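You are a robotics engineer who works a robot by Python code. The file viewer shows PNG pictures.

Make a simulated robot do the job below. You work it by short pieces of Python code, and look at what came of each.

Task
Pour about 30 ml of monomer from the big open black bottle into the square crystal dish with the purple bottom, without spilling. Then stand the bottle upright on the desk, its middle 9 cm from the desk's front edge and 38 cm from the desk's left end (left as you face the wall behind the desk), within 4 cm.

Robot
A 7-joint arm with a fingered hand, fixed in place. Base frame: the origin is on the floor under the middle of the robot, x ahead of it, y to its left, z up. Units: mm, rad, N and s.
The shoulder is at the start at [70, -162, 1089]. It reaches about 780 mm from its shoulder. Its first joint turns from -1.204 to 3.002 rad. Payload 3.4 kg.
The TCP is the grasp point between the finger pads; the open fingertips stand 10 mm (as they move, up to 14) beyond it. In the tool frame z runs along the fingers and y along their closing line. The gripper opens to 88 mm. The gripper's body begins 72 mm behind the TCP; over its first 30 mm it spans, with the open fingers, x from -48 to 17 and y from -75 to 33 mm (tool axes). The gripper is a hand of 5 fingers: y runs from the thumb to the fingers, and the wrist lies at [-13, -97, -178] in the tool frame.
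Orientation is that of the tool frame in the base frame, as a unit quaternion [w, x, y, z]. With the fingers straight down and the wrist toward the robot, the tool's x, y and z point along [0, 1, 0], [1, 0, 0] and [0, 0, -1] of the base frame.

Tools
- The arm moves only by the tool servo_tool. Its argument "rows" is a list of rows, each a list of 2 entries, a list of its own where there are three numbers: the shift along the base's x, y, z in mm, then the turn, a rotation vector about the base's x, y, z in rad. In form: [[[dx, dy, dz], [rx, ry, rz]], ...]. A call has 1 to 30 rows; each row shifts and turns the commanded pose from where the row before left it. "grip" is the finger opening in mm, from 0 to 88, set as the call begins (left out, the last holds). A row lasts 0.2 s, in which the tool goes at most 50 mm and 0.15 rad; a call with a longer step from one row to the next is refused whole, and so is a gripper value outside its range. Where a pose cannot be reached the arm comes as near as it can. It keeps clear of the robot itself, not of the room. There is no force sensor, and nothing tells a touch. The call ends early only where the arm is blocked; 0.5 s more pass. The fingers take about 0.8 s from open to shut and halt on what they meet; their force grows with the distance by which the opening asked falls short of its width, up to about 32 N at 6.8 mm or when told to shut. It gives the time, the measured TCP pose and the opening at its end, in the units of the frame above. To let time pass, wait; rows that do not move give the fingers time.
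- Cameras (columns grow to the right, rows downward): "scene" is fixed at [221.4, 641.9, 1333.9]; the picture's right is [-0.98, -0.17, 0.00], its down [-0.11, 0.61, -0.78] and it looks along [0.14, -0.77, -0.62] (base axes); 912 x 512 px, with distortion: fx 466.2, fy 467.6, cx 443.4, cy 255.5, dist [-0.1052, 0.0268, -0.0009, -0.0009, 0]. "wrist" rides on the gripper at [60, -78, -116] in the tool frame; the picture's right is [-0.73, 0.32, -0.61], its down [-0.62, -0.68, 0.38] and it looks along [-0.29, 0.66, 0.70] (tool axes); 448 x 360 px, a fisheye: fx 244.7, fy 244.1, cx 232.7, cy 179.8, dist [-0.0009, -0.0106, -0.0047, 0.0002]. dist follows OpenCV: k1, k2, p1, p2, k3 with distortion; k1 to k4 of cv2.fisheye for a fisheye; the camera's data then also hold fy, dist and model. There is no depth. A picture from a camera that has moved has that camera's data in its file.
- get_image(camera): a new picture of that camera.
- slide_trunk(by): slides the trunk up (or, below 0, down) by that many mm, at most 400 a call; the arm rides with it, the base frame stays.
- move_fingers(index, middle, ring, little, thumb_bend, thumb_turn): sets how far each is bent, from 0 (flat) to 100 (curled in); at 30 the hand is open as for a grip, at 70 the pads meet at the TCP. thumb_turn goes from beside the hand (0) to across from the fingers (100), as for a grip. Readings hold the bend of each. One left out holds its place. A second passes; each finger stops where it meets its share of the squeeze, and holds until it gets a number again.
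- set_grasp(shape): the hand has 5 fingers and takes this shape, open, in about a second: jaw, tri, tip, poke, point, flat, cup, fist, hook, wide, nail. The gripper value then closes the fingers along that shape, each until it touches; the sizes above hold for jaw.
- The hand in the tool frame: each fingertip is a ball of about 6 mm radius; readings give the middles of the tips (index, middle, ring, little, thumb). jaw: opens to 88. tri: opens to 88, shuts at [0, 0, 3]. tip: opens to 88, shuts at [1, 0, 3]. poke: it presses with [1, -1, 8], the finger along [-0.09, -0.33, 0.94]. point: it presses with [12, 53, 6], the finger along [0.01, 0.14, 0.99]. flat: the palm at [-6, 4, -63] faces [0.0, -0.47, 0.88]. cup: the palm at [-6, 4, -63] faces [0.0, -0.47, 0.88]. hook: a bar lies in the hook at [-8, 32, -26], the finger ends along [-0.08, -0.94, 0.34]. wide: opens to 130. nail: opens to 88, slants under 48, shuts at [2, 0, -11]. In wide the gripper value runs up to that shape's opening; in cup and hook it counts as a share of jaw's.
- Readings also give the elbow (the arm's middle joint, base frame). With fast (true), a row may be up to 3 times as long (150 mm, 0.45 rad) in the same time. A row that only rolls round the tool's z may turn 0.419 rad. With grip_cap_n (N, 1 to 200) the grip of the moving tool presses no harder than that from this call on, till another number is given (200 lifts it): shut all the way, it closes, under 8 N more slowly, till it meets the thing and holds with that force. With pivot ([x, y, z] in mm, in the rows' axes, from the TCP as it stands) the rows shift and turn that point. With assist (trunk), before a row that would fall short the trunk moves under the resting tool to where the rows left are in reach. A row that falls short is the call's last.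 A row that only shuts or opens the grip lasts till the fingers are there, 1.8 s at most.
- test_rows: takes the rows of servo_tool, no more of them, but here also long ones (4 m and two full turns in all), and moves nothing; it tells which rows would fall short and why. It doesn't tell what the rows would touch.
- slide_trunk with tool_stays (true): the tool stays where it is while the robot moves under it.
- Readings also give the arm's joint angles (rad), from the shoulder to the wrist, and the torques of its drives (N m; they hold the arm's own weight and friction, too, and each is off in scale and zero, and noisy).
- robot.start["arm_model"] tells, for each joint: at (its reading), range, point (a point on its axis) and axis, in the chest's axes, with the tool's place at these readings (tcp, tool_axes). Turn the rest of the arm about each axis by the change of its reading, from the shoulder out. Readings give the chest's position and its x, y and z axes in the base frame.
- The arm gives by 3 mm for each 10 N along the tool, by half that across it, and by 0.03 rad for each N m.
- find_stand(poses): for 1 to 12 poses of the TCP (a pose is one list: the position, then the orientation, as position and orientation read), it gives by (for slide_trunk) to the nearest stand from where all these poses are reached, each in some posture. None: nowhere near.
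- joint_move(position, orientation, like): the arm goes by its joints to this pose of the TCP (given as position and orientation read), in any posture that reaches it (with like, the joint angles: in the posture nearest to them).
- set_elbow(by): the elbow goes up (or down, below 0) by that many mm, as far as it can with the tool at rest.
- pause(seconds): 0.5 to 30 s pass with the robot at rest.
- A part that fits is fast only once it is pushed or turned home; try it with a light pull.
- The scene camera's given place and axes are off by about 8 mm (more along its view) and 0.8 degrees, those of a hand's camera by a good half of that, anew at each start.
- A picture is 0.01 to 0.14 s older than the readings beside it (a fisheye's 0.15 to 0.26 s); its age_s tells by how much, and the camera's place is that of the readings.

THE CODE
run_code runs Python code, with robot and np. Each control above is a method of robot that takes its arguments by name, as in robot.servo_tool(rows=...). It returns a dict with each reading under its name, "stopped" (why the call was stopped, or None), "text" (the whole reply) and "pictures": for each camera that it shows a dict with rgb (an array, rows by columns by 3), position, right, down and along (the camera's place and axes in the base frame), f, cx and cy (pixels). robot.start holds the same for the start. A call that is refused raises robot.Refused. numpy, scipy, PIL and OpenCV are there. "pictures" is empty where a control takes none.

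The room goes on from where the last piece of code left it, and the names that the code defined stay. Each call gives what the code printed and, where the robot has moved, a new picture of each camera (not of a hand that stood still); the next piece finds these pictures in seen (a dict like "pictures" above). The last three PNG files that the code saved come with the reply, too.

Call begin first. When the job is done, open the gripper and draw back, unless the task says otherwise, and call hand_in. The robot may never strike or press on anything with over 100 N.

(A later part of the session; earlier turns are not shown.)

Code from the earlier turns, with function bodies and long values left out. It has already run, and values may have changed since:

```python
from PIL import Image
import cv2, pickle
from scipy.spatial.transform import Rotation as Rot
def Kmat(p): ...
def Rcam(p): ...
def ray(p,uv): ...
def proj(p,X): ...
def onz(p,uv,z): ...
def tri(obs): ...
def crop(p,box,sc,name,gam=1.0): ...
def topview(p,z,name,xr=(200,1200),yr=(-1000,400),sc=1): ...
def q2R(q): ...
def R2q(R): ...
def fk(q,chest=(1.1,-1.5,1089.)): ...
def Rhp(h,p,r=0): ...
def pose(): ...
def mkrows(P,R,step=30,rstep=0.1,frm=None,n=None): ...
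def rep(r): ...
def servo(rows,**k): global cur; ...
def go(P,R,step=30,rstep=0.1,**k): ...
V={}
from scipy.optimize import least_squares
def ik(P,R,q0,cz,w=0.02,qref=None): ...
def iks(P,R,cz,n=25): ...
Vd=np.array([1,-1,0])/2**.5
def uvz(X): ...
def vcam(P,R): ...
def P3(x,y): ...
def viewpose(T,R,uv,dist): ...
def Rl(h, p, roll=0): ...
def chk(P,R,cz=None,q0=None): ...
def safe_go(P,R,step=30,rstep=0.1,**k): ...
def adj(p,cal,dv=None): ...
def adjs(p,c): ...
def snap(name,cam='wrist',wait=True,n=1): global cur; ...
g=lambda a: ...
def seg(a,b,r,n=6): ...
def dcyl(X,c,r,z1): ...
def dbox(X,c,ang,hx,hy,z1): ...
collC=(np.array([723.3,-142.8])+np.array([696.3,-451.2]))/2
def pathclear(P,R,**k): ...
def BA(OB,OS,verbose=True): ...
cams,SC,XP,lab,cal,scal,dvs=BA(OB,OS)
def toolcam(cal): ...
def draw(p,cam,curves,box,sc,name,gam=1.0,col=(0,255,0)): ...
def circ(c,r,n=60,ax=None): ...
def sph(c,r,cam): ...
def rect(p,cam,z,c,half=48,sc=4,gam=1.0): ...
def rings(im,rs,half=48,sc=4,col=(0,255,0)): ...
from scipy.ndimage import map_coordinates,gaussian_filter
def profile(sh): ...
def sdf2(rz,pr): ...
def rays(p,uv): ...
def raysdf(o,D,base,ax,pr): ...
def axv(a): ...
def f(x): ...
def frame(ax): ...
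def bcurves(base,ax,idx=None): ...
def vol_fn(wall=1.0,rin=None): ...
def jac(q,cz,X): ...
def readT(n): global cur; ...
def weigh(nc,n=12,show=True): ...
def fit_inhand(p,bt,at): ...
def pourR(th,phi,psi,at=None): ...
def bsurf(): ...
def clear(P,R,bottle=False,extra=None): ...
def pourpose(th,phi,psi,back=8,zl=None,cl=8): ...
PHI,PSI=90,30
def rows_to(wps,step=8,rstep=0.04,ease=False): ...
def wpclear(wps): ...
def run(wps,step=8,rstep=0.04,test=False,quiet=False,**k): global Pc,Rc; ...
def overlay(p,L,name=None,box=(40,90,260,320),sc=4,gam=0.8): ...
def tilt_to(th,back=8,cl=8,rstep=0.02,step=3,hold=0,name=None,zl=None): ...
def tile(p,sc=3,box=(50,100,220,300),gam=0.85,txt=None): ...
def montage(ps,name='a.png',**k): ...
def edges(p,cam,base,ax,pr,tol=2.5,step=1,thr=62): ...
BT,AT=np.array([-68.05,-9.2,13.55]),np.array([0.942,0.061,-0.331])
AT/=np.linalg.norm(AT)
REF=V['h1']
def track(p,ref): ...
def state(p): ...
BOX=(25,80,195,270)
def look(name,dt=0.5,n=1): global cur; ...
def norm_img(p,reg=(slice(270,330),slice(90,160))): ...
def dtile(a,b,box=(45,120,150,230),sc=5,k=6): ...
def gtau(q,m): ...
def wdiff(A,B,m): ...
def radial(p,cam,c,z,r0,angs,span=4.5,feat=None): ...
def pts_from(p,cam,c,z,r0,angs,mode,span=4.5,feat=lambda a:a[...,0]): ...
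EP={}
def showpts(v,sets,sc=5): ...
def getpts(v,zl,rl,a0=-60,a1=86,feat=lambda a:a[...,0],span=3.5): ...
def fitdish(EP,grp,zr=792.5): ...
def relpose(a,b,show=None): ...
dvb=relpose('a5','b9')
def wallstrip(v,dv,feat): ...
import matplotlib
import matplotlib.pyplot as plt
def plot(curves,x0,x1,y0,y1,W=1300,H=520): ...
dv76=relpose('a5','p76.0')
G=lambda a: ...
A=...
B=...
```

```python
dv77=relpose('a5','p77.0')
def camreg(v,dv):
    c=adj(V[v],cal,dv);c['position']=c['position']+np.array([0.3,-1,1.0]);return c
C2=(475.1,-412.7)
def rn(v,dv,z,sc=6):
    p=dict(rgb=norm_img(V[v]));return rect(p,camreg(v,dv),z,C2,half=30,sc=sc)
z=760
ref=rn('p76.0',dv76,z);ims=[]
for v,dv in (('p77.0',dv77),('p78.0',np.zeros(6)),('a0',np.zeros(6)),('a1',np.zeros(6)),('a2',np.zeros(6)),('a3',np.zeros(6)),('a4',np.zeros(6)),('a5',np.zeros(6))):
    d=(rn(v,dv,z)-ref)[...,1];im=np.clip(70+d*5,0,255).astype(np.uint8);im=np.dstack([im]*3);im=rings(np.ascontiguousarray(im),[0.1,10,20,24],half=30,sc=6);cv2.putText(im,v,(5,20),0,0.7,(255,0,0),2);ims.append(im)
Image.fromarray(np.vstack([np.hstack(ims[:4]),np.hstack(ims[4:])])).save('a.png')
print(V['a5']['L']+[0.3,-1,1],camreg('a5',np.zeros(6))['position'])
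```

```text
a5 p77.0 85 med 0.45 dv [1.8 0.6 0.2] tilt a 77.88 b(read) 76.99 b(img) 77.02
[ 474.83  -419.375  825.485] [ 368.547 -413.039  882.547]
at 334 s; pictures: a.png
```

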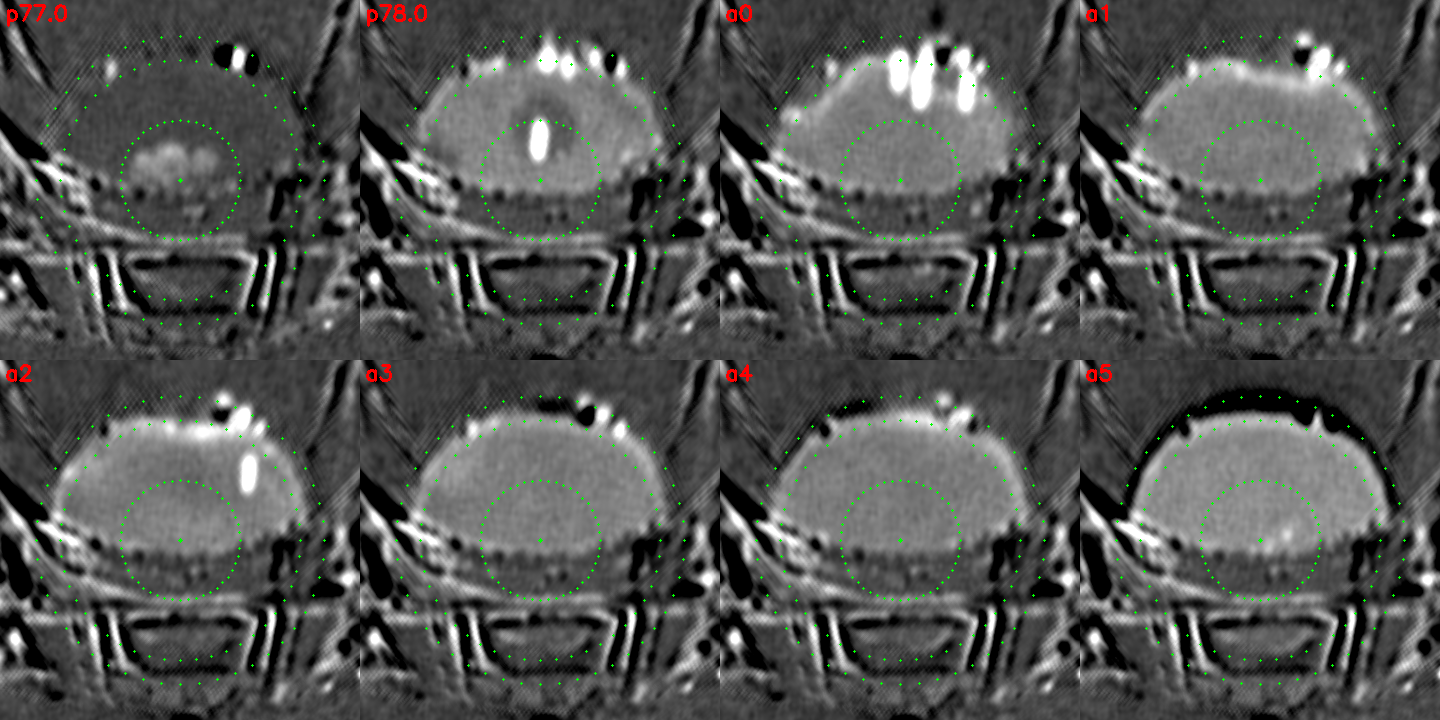

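```python
p=snap('w18',n=2);print(fit_inhand(p,BT,AT),track(p,REF))
wps=[pourpose(15,PHI,PSI,back=45,zl=965)[:2],pourpose(30,PHI,PSI,back=18,zl=925)[:2],pourpose(45,PHI,PSI,back=8,zl=876)[:2]]
if run(wps,7,0.035,test=True):
    look('d45',0.6)
    for t in (53,60,66,72):
        P,R,Lw=pourpose(t,PHI,PSI,back=9,cl=10);run([(P,R)],4,0.025,quiet=True)
    p=look('d72',1.0,n=3)
    for v in ('p72.0','c72','d72'): print(v,fit_inhand(V[v],BT,AT),track(V[v],V['p72.0']))
    overlay(p,p['L'],'a.png',box=(20,80,330,320))
```

```text
(array([-68.191,  -9.797,  14.119]), array([ 0.935,  0.066, -0.348]), 173, np.float64(0.10218699504330753)) [ 2.6 -0.1  0.2  0.9]
t 342.5 stop None pos [482.4, -469.1, 830.8] gap 42.6 q [-0.003, 0.873, 0.283, 1.271, 1.611, -0.806, -0.435] elbow [94.2, -404.6, 967.3] chest 1158.7
  meas-cmd [ 0.283 -0.239 -1.096] [-0.113 -0.288  0.494]
t 343.1 tilt meas 45.00 joints 45.28 cmd 45.00 lip [ 473.6 -420.9  875. ] shift px [ 4.3 -0.4  0.2  1.1] gap 42.6
t 350.1 tilt meas 71.88 joints 72.08 cmd 72.00 lip [ 473.8 -420.7  829.7] shift px [ 5.1 -1.5  0.   1.3] gap 42.6
p72.0 (array([-68.057,  -9.411,  13.7  ]), array([ 0.942,  0.071, -0.327]), 280, np.float64(0.2128281705579731)) [-0. -0.  0.  0.]
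c72 (array([-67.975,  -9.454,  13.846]), array([ 0.94 ,  0.069, -0.333]), 263, np.float64(0.22087023449594825)) [ 0.7 -0.2 -0.  -0. ]
d72 (array([-68.259, -10.774,  15.2  ]), array([ 0.932,  0.09 , -0.352]), 265, np.float64(0.19231873301501687)) [ 4.8 -0.8  0.1  1.3]
at 350 s; pictures: scene, wrist, a.png
```

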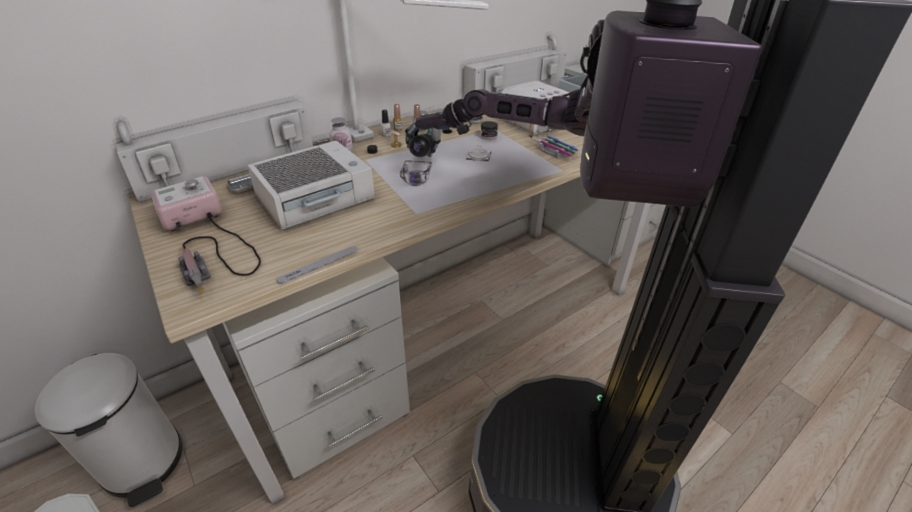

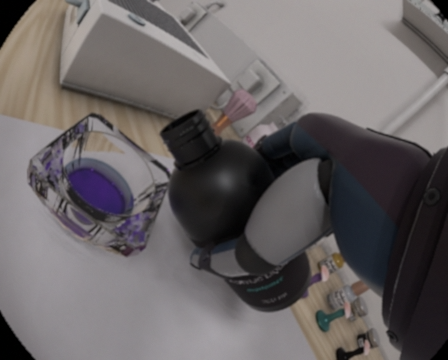

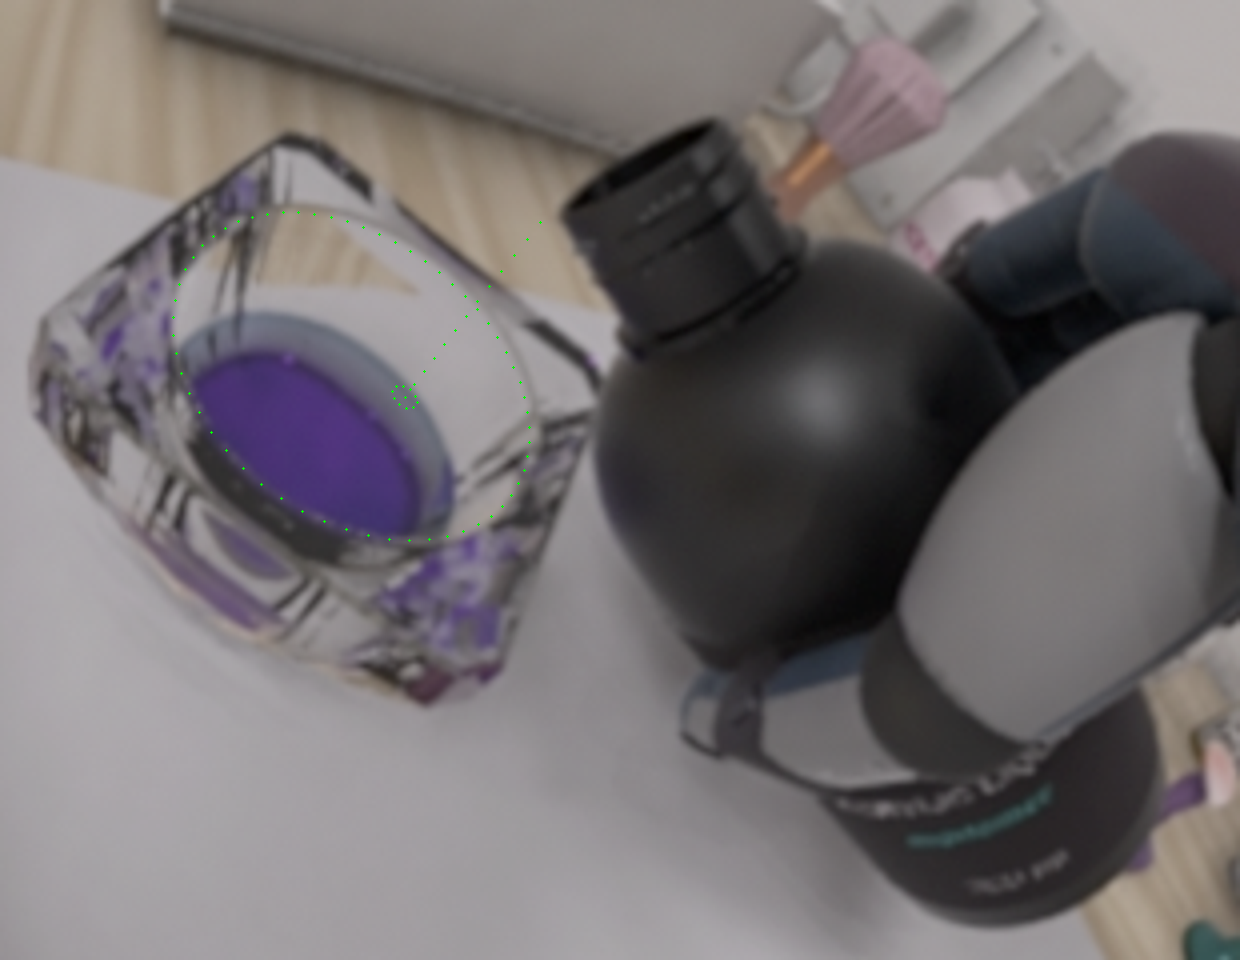

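```python
BT=np.array([-68.25,-10.55,15.05]);AT=np.array([0.932,0.080,-0.356]);AT/=np.linalg.norm(AT);REF=V['d72']
def level(v,z0,r0,a0=-55,a1=75,show=False):
    EP[v]=getpts(v,z0,r0,a0,a1,lambda a:a[...,1],3);p=V[v];cam=adj(p,cal);l,fa,ne=[rays(cam,S) for S in EP[v]]
    def rr(o,D,z,r0):
        t=(z-o[2])/D[:,2];X=o+D*t[:,None];return (np.hypot(X[:,0]-475.12,X[:,1]+412.75)-r0)*160/t
    rob=lambda e:np.sign(e)*np.sqrt(np.log1p(e*e))
    def f(x):
        o=cam['position']+x[1:];rl=np.interp(x[0],[762.5,770.7,776,792.5],[22,26.68,27.7,30])
        return np.r_[rob(rr(o,l,x[0],rl)/0.25),rob(rr(o,fa,792.5,29.98)/0.4),rob(rr(o,ne,792.5,29.98)/0.4),x[1:]/1.0]
    r=least_squares(f,np.r_[z0,0,0,0]);z=r.x[0];print(v,'level %.2f'%z,'ml %.1f'%(19.3+(z-770.7)*np.pi*((26.68+np.interp(z,[770.7,776,792.5],[26.68,27.7,30]))/2)**2/1000),r.x[1:].round(1));return z
for v in ('c72','b9','d72','d45'): level(v,771,26.5)
ps=[tilt_to(t,cl=9,back=9,name='e%.1f'%t,rstep=0.015) for t in (76,78,78.8)];montage(ps,box=BOX)
```

```text
c72 level 770.79 ml 19.5 [ 0.8 -0.2 -0.3]
b9 level 770.71 ml 19.3 [0.6 0.7 0.6]
d72 level 770.81 ml 19.5 [ 0.1 -0.1  0.3]
d45 level 770.55 ml 19.0 [-0.3  0.8  0.7]
t 352.6 tilt meas 75.89 joints 76.01 cmd 76.00 lip [ 473.5 -419.6  825.9] shift px [ 0.  0. -0. -0.] gap 42.6
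t 354.5 tilt meas 78.05 joints 78.28 cmd 78.00 lip [ 473.7 -421.2  824. ] shift px [ 0. -0.  0.  0.] gap 42.6
t 356.1 tilt meas 78.90 joints 78.97 cmd 78.80 lip [ 473.6 -420.9  823.4] shift px [0.1 0.  0.  0. ] gap 42.6
at 356 s; pictures: scene, wrist, a.png
```

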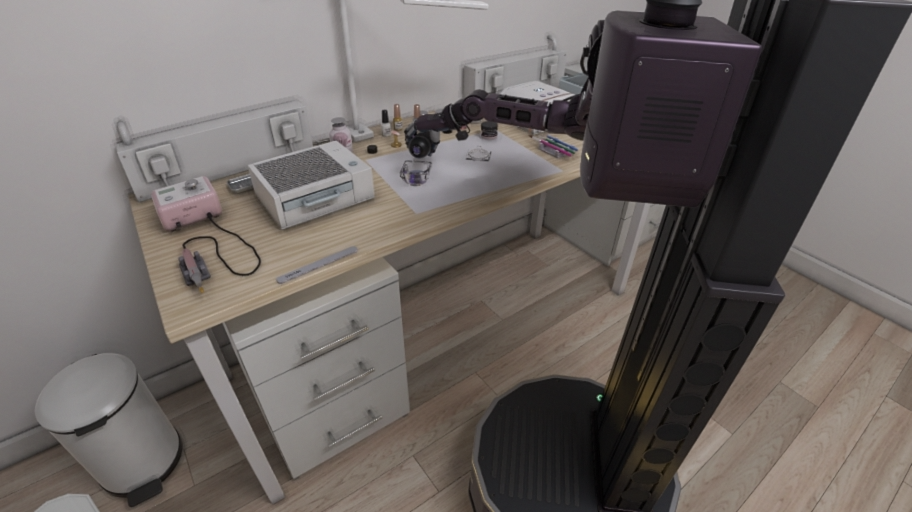

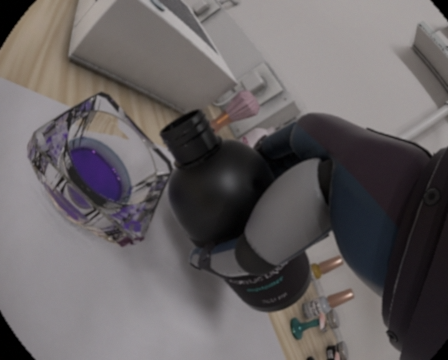

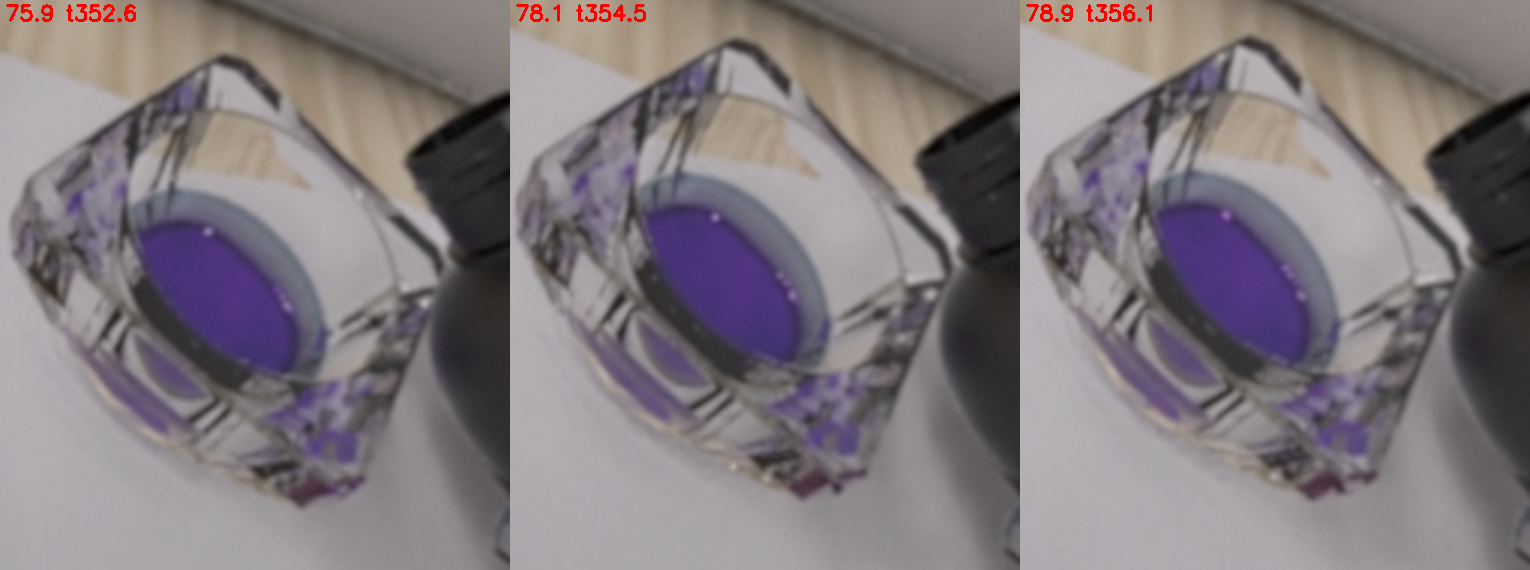

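```python
ps=[tilt_to(79.8,cl=9,back=9,name='f0',rstep=0.005),look('f1',2),look('f2',4)]
for v in ('f0','f1','f2'): level(v,772,26.9)
montage(ps,box=BOX)
```

```text
t 358.1 tilt meas 79.56 joints 79.83 cmd 79.80 lip [ 472.7 -419.9  823. ] shift px [ 0.  -0.1  0.   0. ] gap 42.6
t 360.1 tilt meas 79.56 joints 79.77 cmd 79.80 lip [ 472.7 -419.9  823. ] shift px [ 0. -0.  0.  0.] gap 42.6
t 364.1 tilt meas 79.56 joints 79.89 cmd 79.80 lip [ 472.7 -419.9  823. ] shift px [ 0. -0.  0.  0.] gap 42.6
f0 level 770.91 ml 19.8 [0.1 0.2 0.5]
f1 level 770.91 ml 19.8 [0.1 0.1 0.5]
f2 level 770.94 ml 19.8 [0.  0.1 0.6]
at 364 s; pictures: scene, wrist, a.png
```

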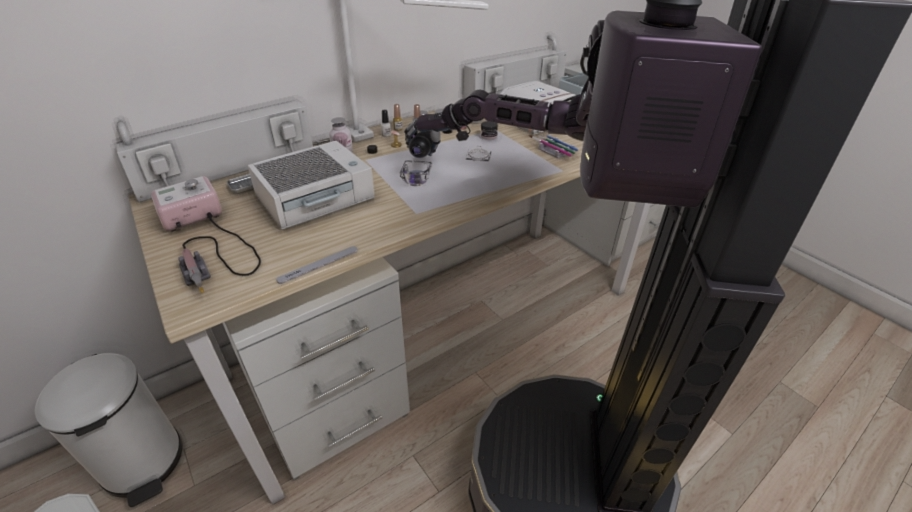

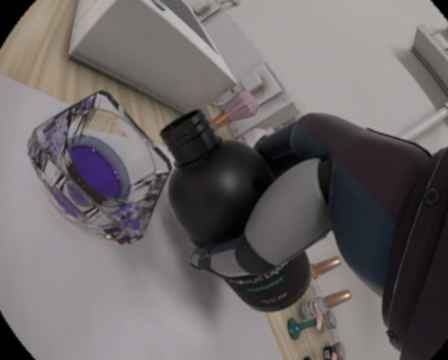

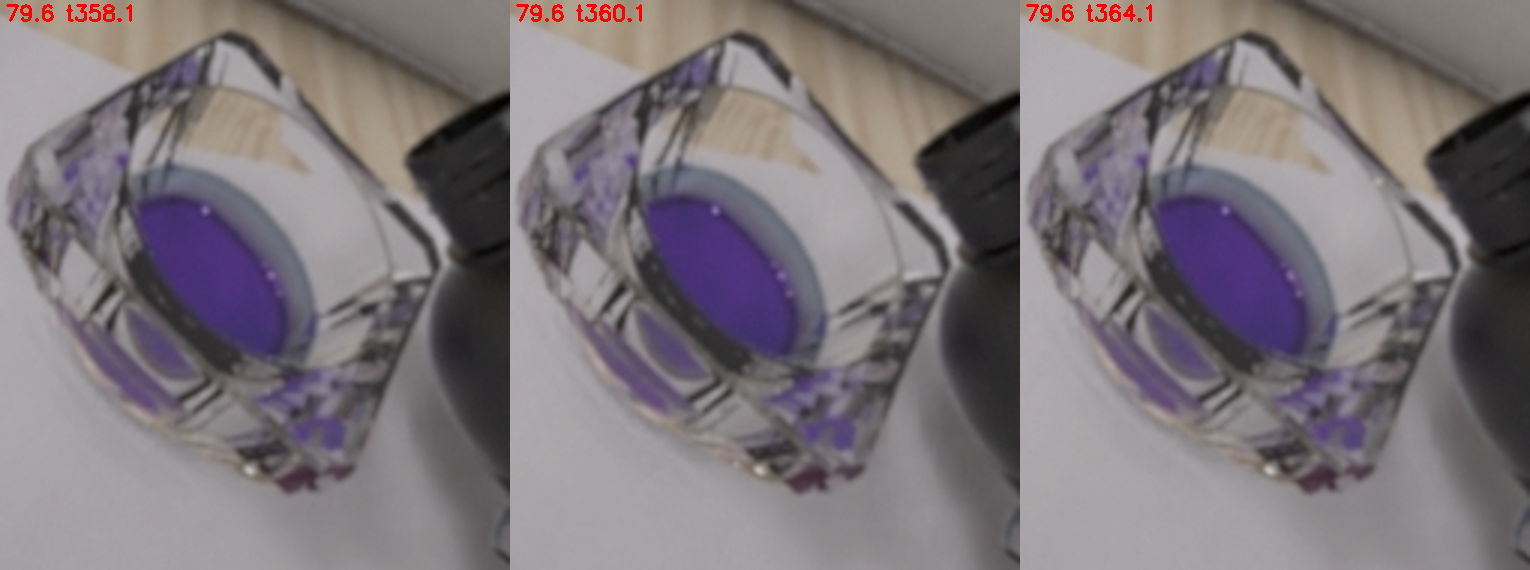

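```python
ps=[tilt_to(80.3,cl=9,back=9,name='g0',rstep=0.005),look('g1',1.5),look('g2',3)]
montage(ps,box=BOX)
for v in ('g0','g1','g2'): level(v,773,27.1)
```

```text
t 365.6 tilt meas 80.43 joints 80.60 cmd 80.30 lip [ 473.2 -420.5  822.3] shift px [ 0.  -0.1  0.   0. ] gap 42.6
t 367.1 tilt meas 80.43 joints 80.60 cmd 80.30 lip [ 473.2 -420.5  822.3] shift px [0.1 0.  0.  0. ] gap 42.6
t 370.1 tilt meas 80.43 joints 80.60 cmd 80.30 lip [ 473.2 -420.5  822.3] shift px [ 0.  -0.1  0.   0. ] gap 42.6
g0 level 771.59 ml 21.3 [ 0.7  0.4 -0.2]
g1 level 771.59 ml 21.3 [ 0.7  0.4 -0.2]
g2 level 771.60 ml 21.3 [ 0.6  0.4 -0. ]
at 370 s; pictures: scene, wrist, a.png
```

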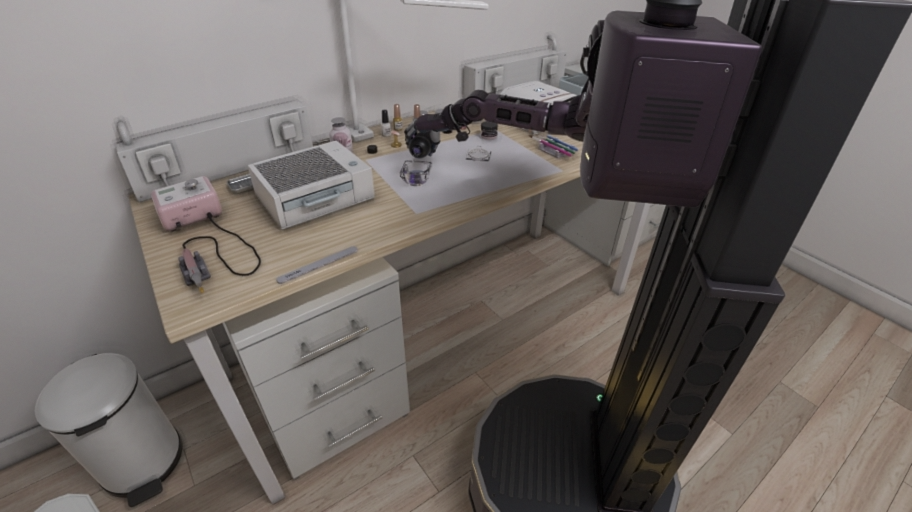

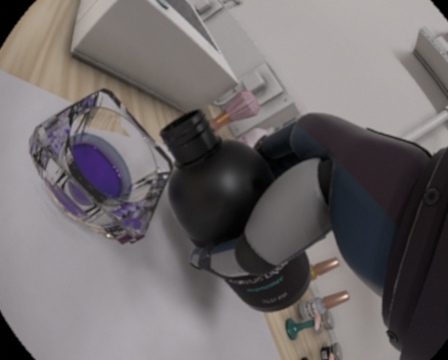

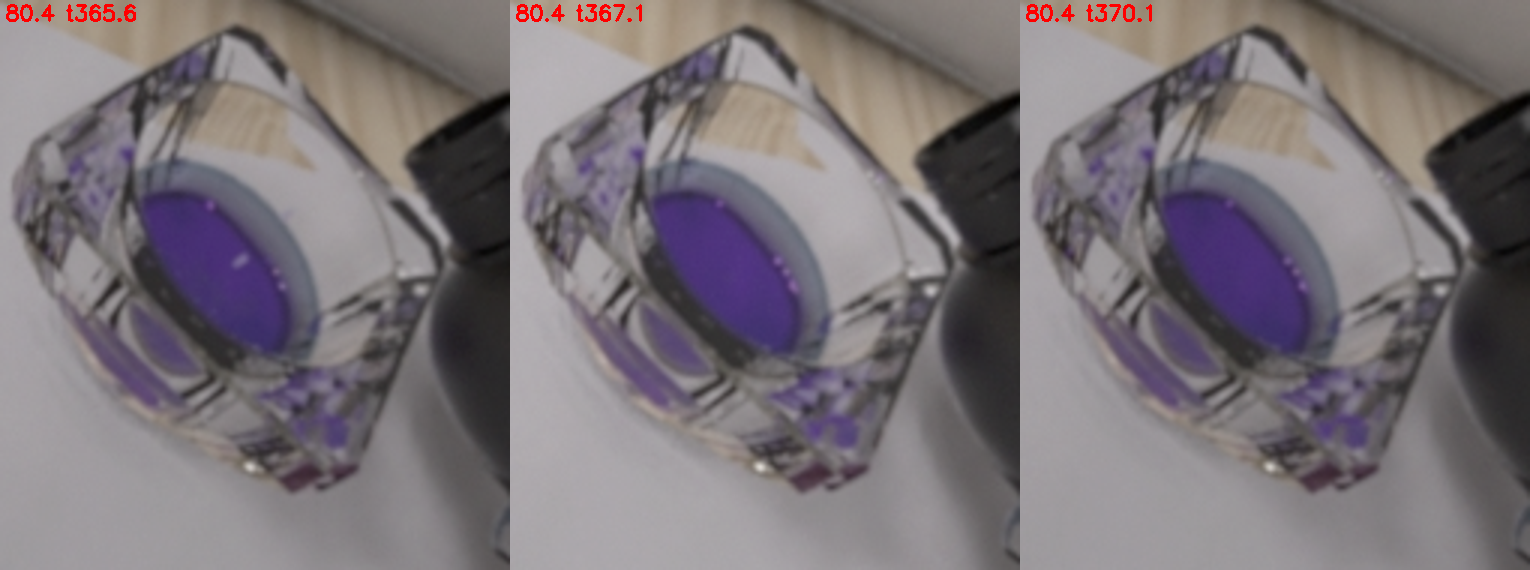

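```python
ps=[tilt_to(80.9,cl=9,back=9,name='h0',rstep=0.006),look('h1b',1.5),look('h2',3)]
montage(ps,box=BOX)
for v in ('h0','h1b','h2'): level(v,774,27.3)
```

```text
t 371.5 tilt meas 80.72 joints 81.09 cmd 80.90 lip [ 473.  -420.2  821.3] shift px [ 0.1  0.   0.  -0. ] gap 42.6
t 373.8 tilt meas 80.72 joints 81.09 cmd 80.90 lip [ 473.  -420.2  821.4] shift px [ 0.1 -0.1  0.   0. ] gap 42.6
t 377.6 tilt meas 80.72 joints 81.09 cmd 80.90 lip [ 473.  -420.2  821.4] shift px [ 0.1 -0.1  0.   0. ] gap 42.6
h0 level 773.18 ml 25.0 [0.8 0.3 0.1]
h1b level 773.94 ml 26.7 [0.7 0.4 0.1]
h2 level 774.72 ml 28.5 [0.8 0.4 0.1]
at 378 s; pictures: scene, wrist, a.png
```

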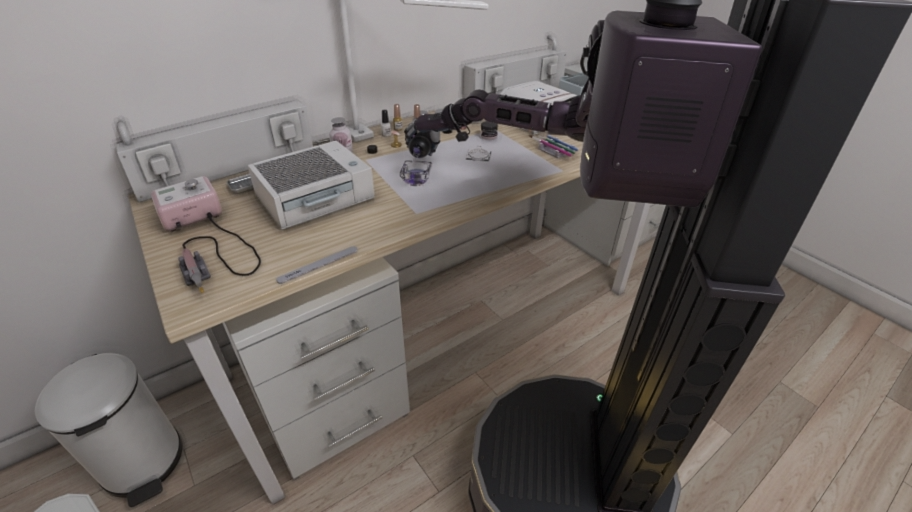

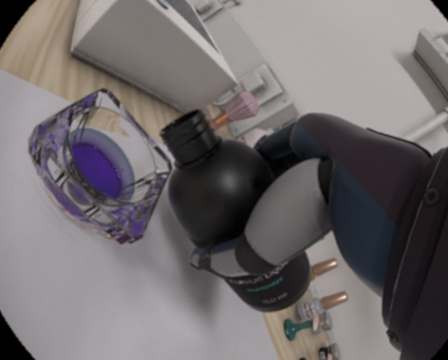

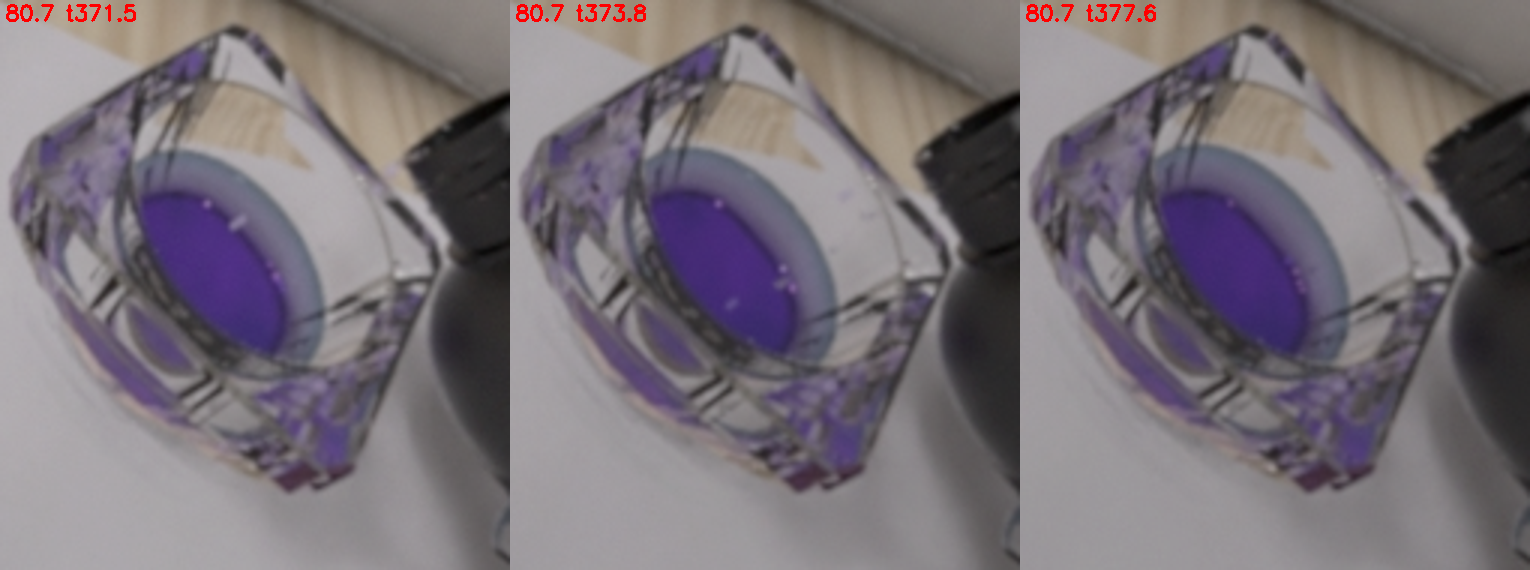

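```python
Pb,Rb,_=pourpose(74,PHI,PSI,back=9,cl=10)
ps=[]
for i in range(5):
    p=look('i%d'%i,0.5 if i==0 else 2);ps.append(p);z=level('i%d'%i,775,27.5)
    if z>=775.35: break
run([(Pb,Rb)],4,0.02,quiet=True)
p=look('j74',2,n=3);level('j74',775,27.5);montage(ps[-2:]+[p],box=BOX)
```

```text
t 378.3 tilt meas 80.72 joints 81.09 cmd 80.90 lip [ 473.  -420.2  821.4] shift px [ 0.1 -0.1  0.   0. ] gap 42.6
i0 level 774.77 ml 28.7 [0.7 0.5 0.2]
t 380.3 tilt meas 80.72 joints 81.09 cmd 80.90 lip [ 473.  -420.2  821.4] shift px [0.1 0.  0.  0. ] gap 42.6
i1 level 773.83 ml 26.5 [0.8 0.4 0.1]
t 382.3 tilt meas 80.72 joints 81.09 cmd 80.90 lip [ 473.  -420.2  821.4] shift px [ 0.  -0.1  0.   0. ] gap 42.6
i2 level 773.85 ml 26.5 [0.8 0.4 0.1]
t 384.3 tilt meas 80.72 joints 81.09 cmd 80.90 lip [ 473.  -420.2  821.4] shift px [ 0.  -0.1  0.   0. ] gap 42.6
i3 level 773.84 ml 26.5 [0.8 0.3 0.1]
t 386.3 tilt meas 80.72 joints 81.09 cmd 80.90 lip [ 473.  -420.2  821.4] shift px [ 0.1 -0.1  0.   0. ] gap 42.6
i4 level 773.87 ml 26.5 [0.8 0.3 0.1]
t 390.4 tilt meas 74.24 joints 74.37 cmd 74.00 lip [ 475.3 -420.   827.7] shift px [ 0.3 -0.2 -0.   0. ] gap 42.6
j74 level 772.97 ml 24.5 [ 0.4  0.1 -1. ]
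at 390 s; pictures: scene, wrist, a.png
```

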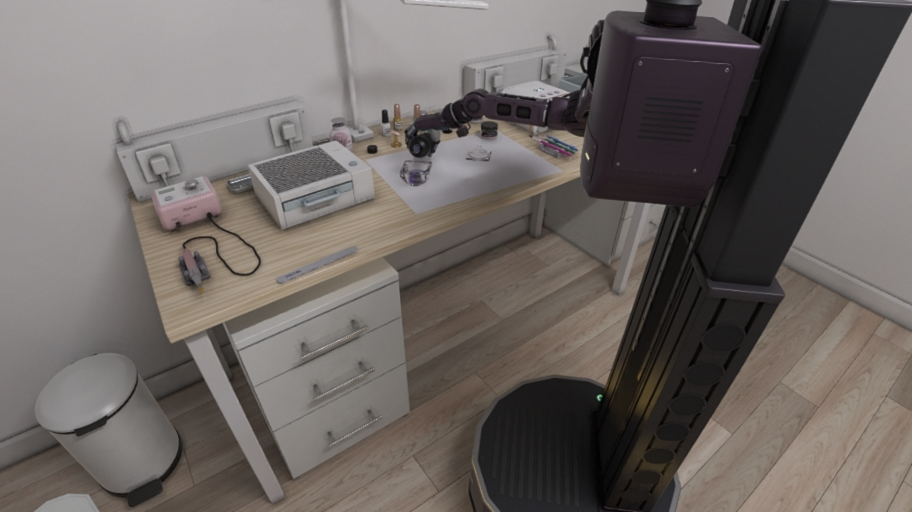

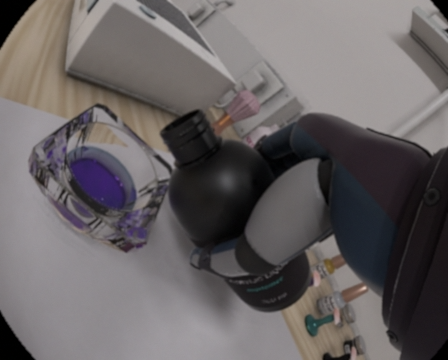

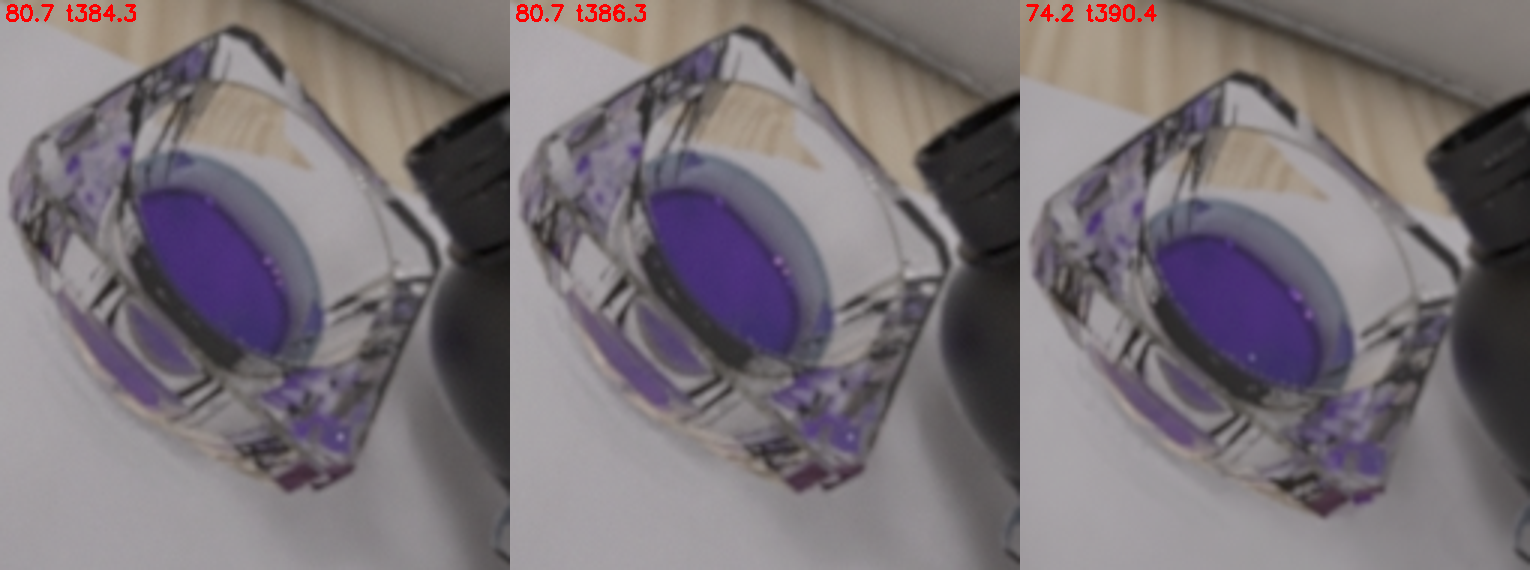

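```python
for t in (68,60):
    P,R,Lw=pourpose(t,PHI,PSI,back=9,cl=10);run([(P,R)],4,0.025,quiet=True);look('j%d'%t,1,n=3);level('j%d'%t,773.3,27.2)
for v in ('e76.0','e78.0','e78.8'): level(v,771,26.7)
Image.fromarray(np.vstack([np.hstack([showpts(v,EP[v]) for v in vs]) for vs in (('i4','j74'),('j68','j60'))])).save('a.png')
```

```text
t 393.0 tilt meas 68.01 joints 68.33 cmd 68.00 lip [ 474.1 -420.5  833.4] shift px [0.3 0.  0.  0.1] gap 42.6
j68 level 772.79 ml 24.0 [ 0.8  0.2 -0.3]
t 395.5 tilt meas 60.20 joints 60.45 cmd 60.00 lip [ 473.7 -419.3  840.7] shift px [ 0.6 -0.   0.   0.1] gap 42.6
j60 level 772.81 ml 24.1 [-0.4 -0.8 -0.3]
e76.0 level 770.72 ml 19.3 [0.6 1.1 0.6]
e78.0 level 770.66 ml 19.2 [0.4 0.4 0.9]
e78.8 level 770.74 ml 19.4 [ 1.1  0.1 -0.6]
at 395 s; pictures: scene, wrist, a.png
```

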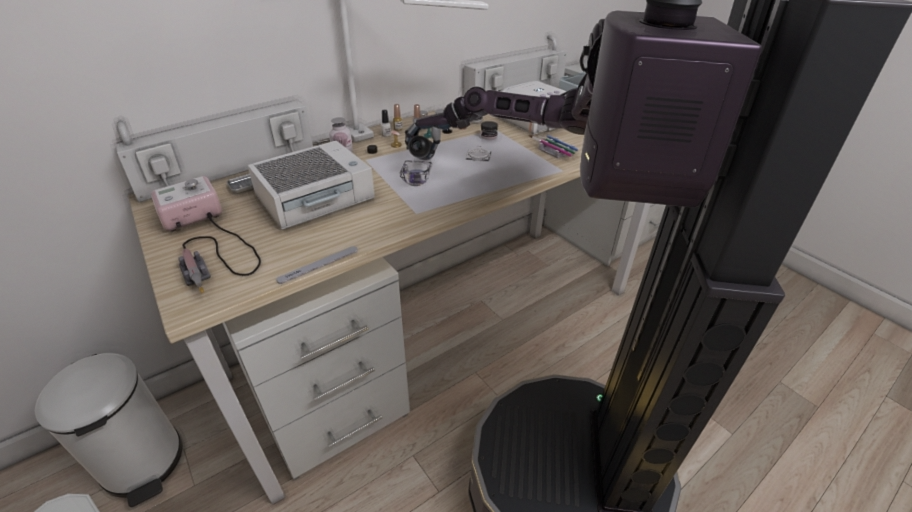

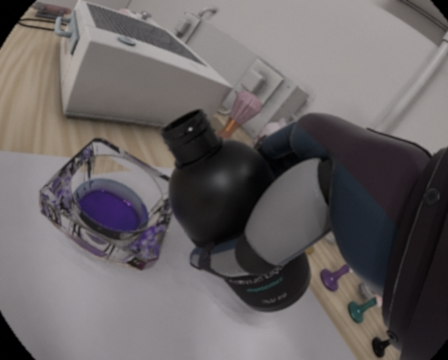

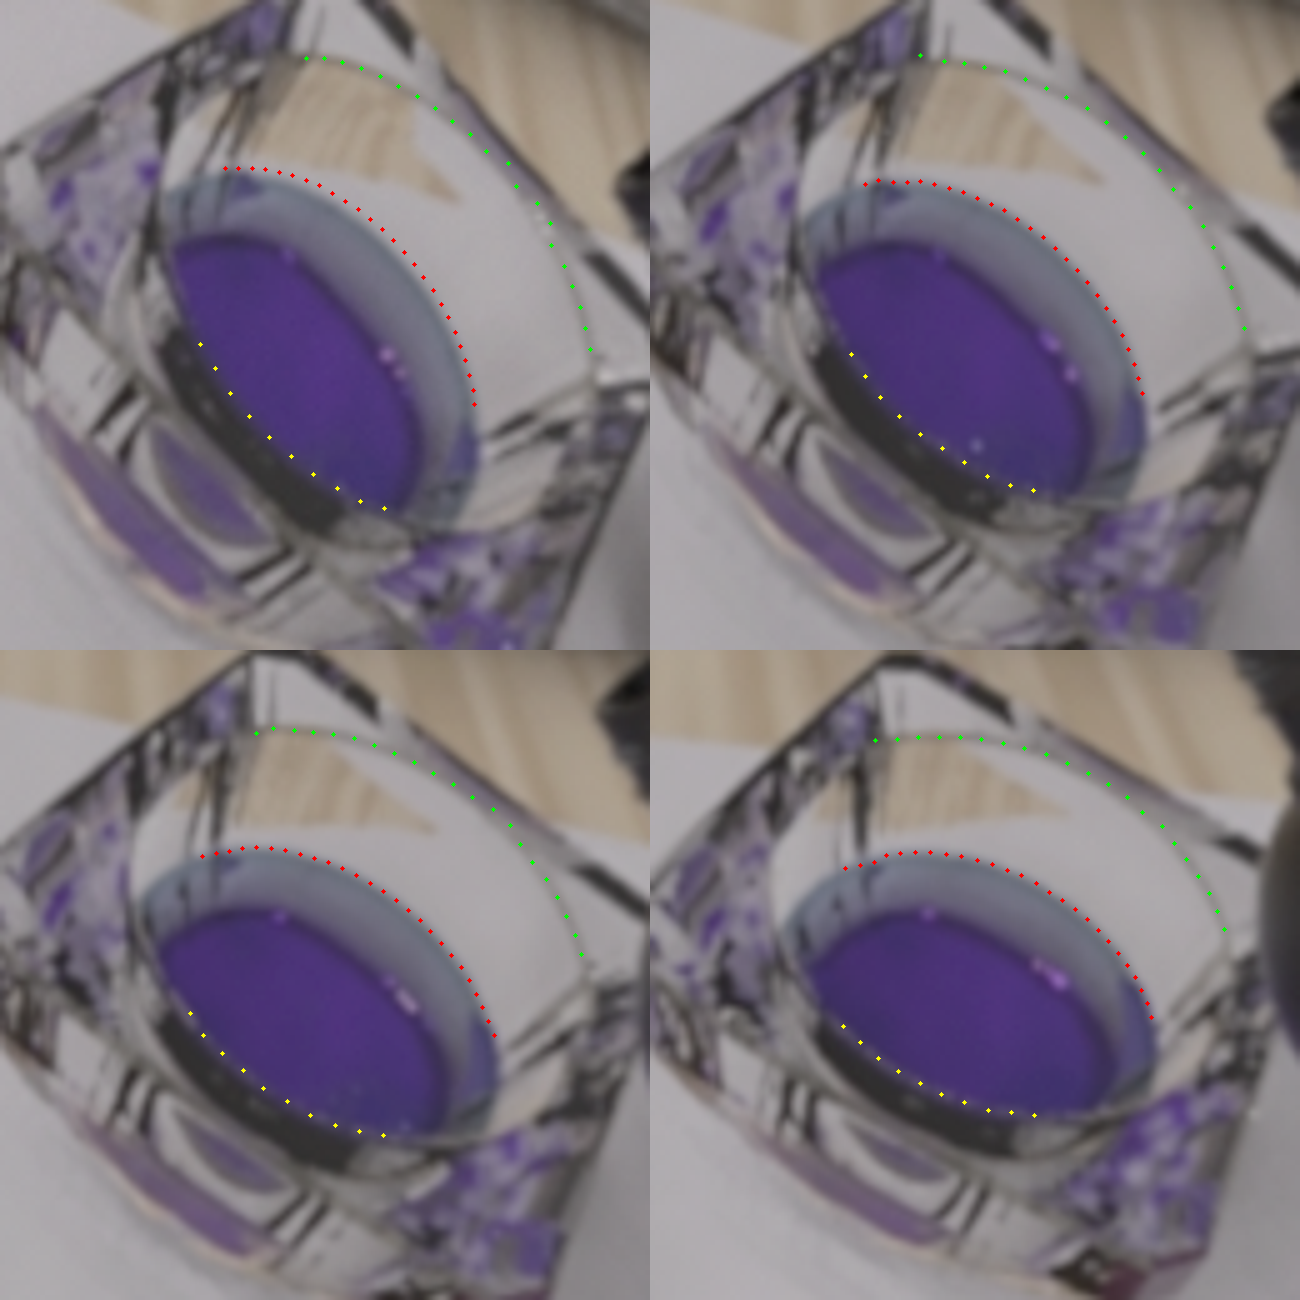

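```python
import io,contextlib
def lev(v,z0=773):
    for i in range(3):
        with contextlib.redirect_stdout(io.StringIO()): z=level(v,z0,float(np.interp(z0,[762.5,770.7,776,792.5],[22,26.68,27.7,30])))
        if abs(z-z0)<0.6:break
        z0=z
    ml=19.3+(z-770.7)*np.pi*((26.68+np.interp(z,[770.7,776,792.5],[26.68,27.7,30]))/2)**2/1000;print(v,'level %.2f ml %.1f'%(z,ml));return z
for v in ('g2','h0','h1b','h2','i0','i4','j74','j60'): lev(v,772)
for t in (68,74,78,80.2):
    P,R,Lw=pourpose(t,PHI,PSI,back=9,cl=9.5);run([(P,R)],4,0.02,quiet=True)
ps=[tilt_to(81.35,cl=9,back=9,name='k0',rstep=0.005),look('k1',3),look('k2',6),look('k3',6)]
for v in ('k0','k1','k2','k3'): lev(v,773.5)
montage(ps[:1]+ps[2:],box=BOX)
```

```text
g2 level 770.93 ml 19.8
h0 level 773.12 ml 24.8
h1b level 773.94 ml 26.7
h2 level 774.72 ml 28.5
i0 level 774.77 ml 28.7
i4 level 772.86 ml 24.2
j74 level 772.98 ml 24.5
j60 level 772.81 ml 24.1
t 404.3 tilt meas 81.45 joints 81.57 cmd 81.35 lip [ 473.6 -419.   820.8] shift px [0.7 0.1 0.1 0.1] gap 42.1
t 407.3 tilt meas 81.45 joints 81.57 cmd 81.35 lip [ 473.6 -419.   820.8] shift px [0.6 0.  0.1 0.1] gap 42.1
t 413.3 tilt meas 81.45 joints 81.57 cmd 81.35 lip [ 473.6 -419.   820.8] shift px [0.6 0.  0.1 0.1] gap 42.1
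t 419.3 tilt meas 81.45 joints 81.57 cmd 81.35 lip [ 473.6 -419.   820.8] shift px [ 0.6 -0.   0.1  0.1] gap 42.1
k0 level 773.08 ml 24.7
k1 level 773.05 ml 24.7
k2 level 773.08 ml 24.7
k3 level 773.08 ml 24.7
at 419 s; pictures: scene, wrist, a.png
```

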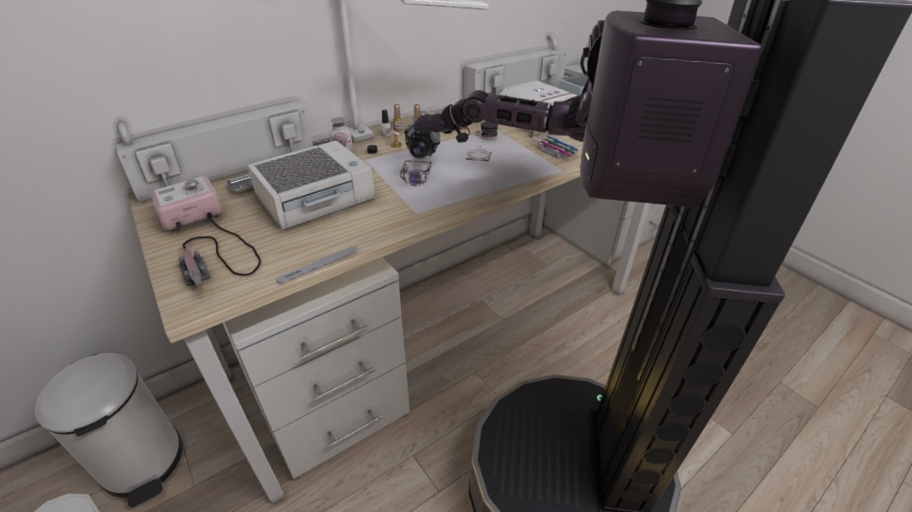

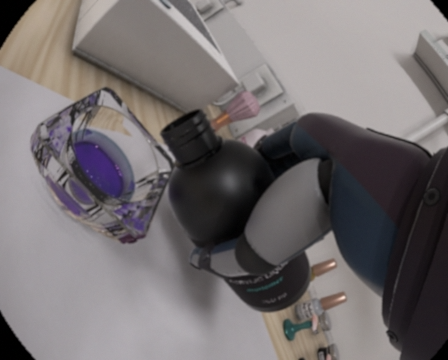

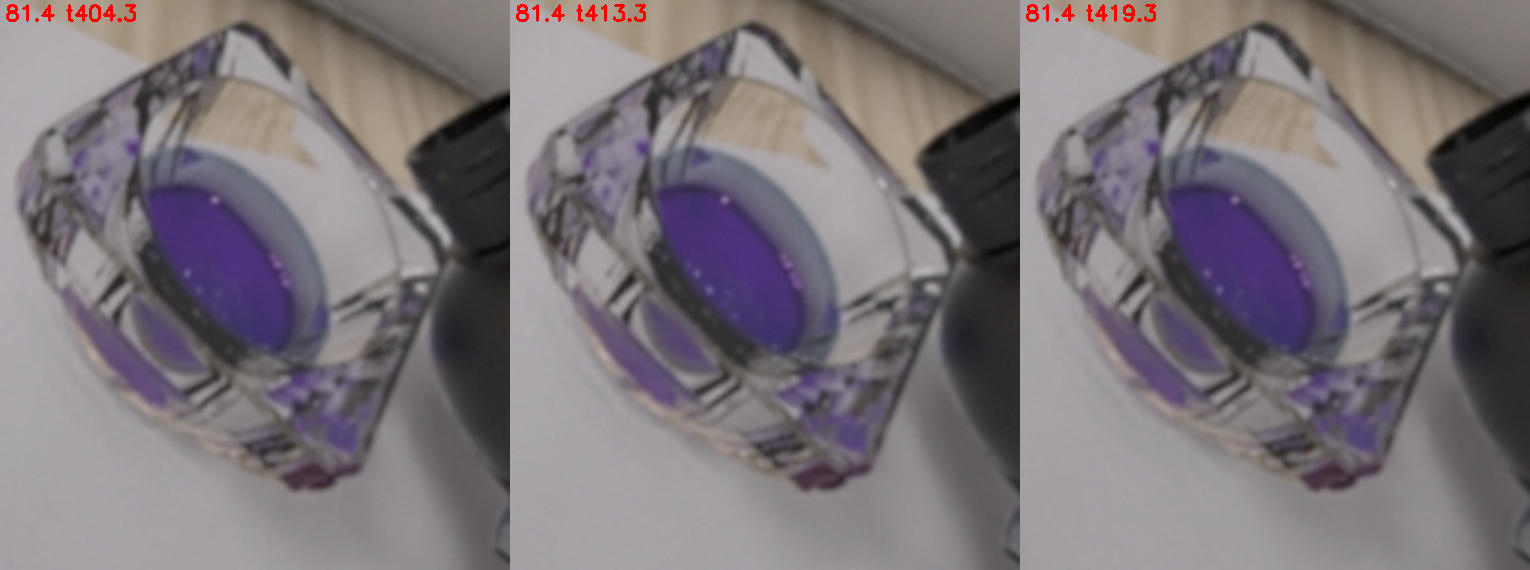

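```python
ps=[tilt_to(81.8,cl=9,back=9,name='l0',rstep=0.005),look('l1',2),look('l2',4),look('l3',5),look('l4',5)]
for v in ('l0','l1','l2','l3','l4'): lev(v,774.5)
montage([ps[0],ps[2],ps[4]],box=BOX)
```

```text
t 420.8 tilt meas 81.87 joints 82.00 cmd 81.80 lip [ 473.  -420.   819.1] shift px [0.6 0.1 0.1 0.1] gap 42.1
t 422.8 tilt meas 81.87 joints 82.00 cmd 81.80 lip [ 473.  -420.   819.2] shift px [0.6 0.  0.1 0.1] gap 42.1
t 426.8 tilt meas 81.87 joints 82.00 cmd 81.80 lip [ 473.  -420.   819.2] shift px [ 0.6 -0.   0.1  0.1] gap 42.1
t 431.8 tilt meas 81.87 joints 82.00 cmd 81.80 lip [ 473.  -420.   819.2] shift px [ 0.5 -0.1  0.1  0.1] gap 42.1
t 436.8 tilt meas 81.87 joints 82.00 cmd 81.80 lip [ 473.  -420.   819.2] shift px [ 0.5 -0.   0.1  0.1] gap 42.1
l0 level 773.15 ml 24.9
l1 level 773.11 ml 24.8
l2 level 773.13 ml 24.8
l3 level 773.13 ml 24.8
l4 level 773.14 ml 24.8
at 437 s; pictures: scene, wrist, a.png
```

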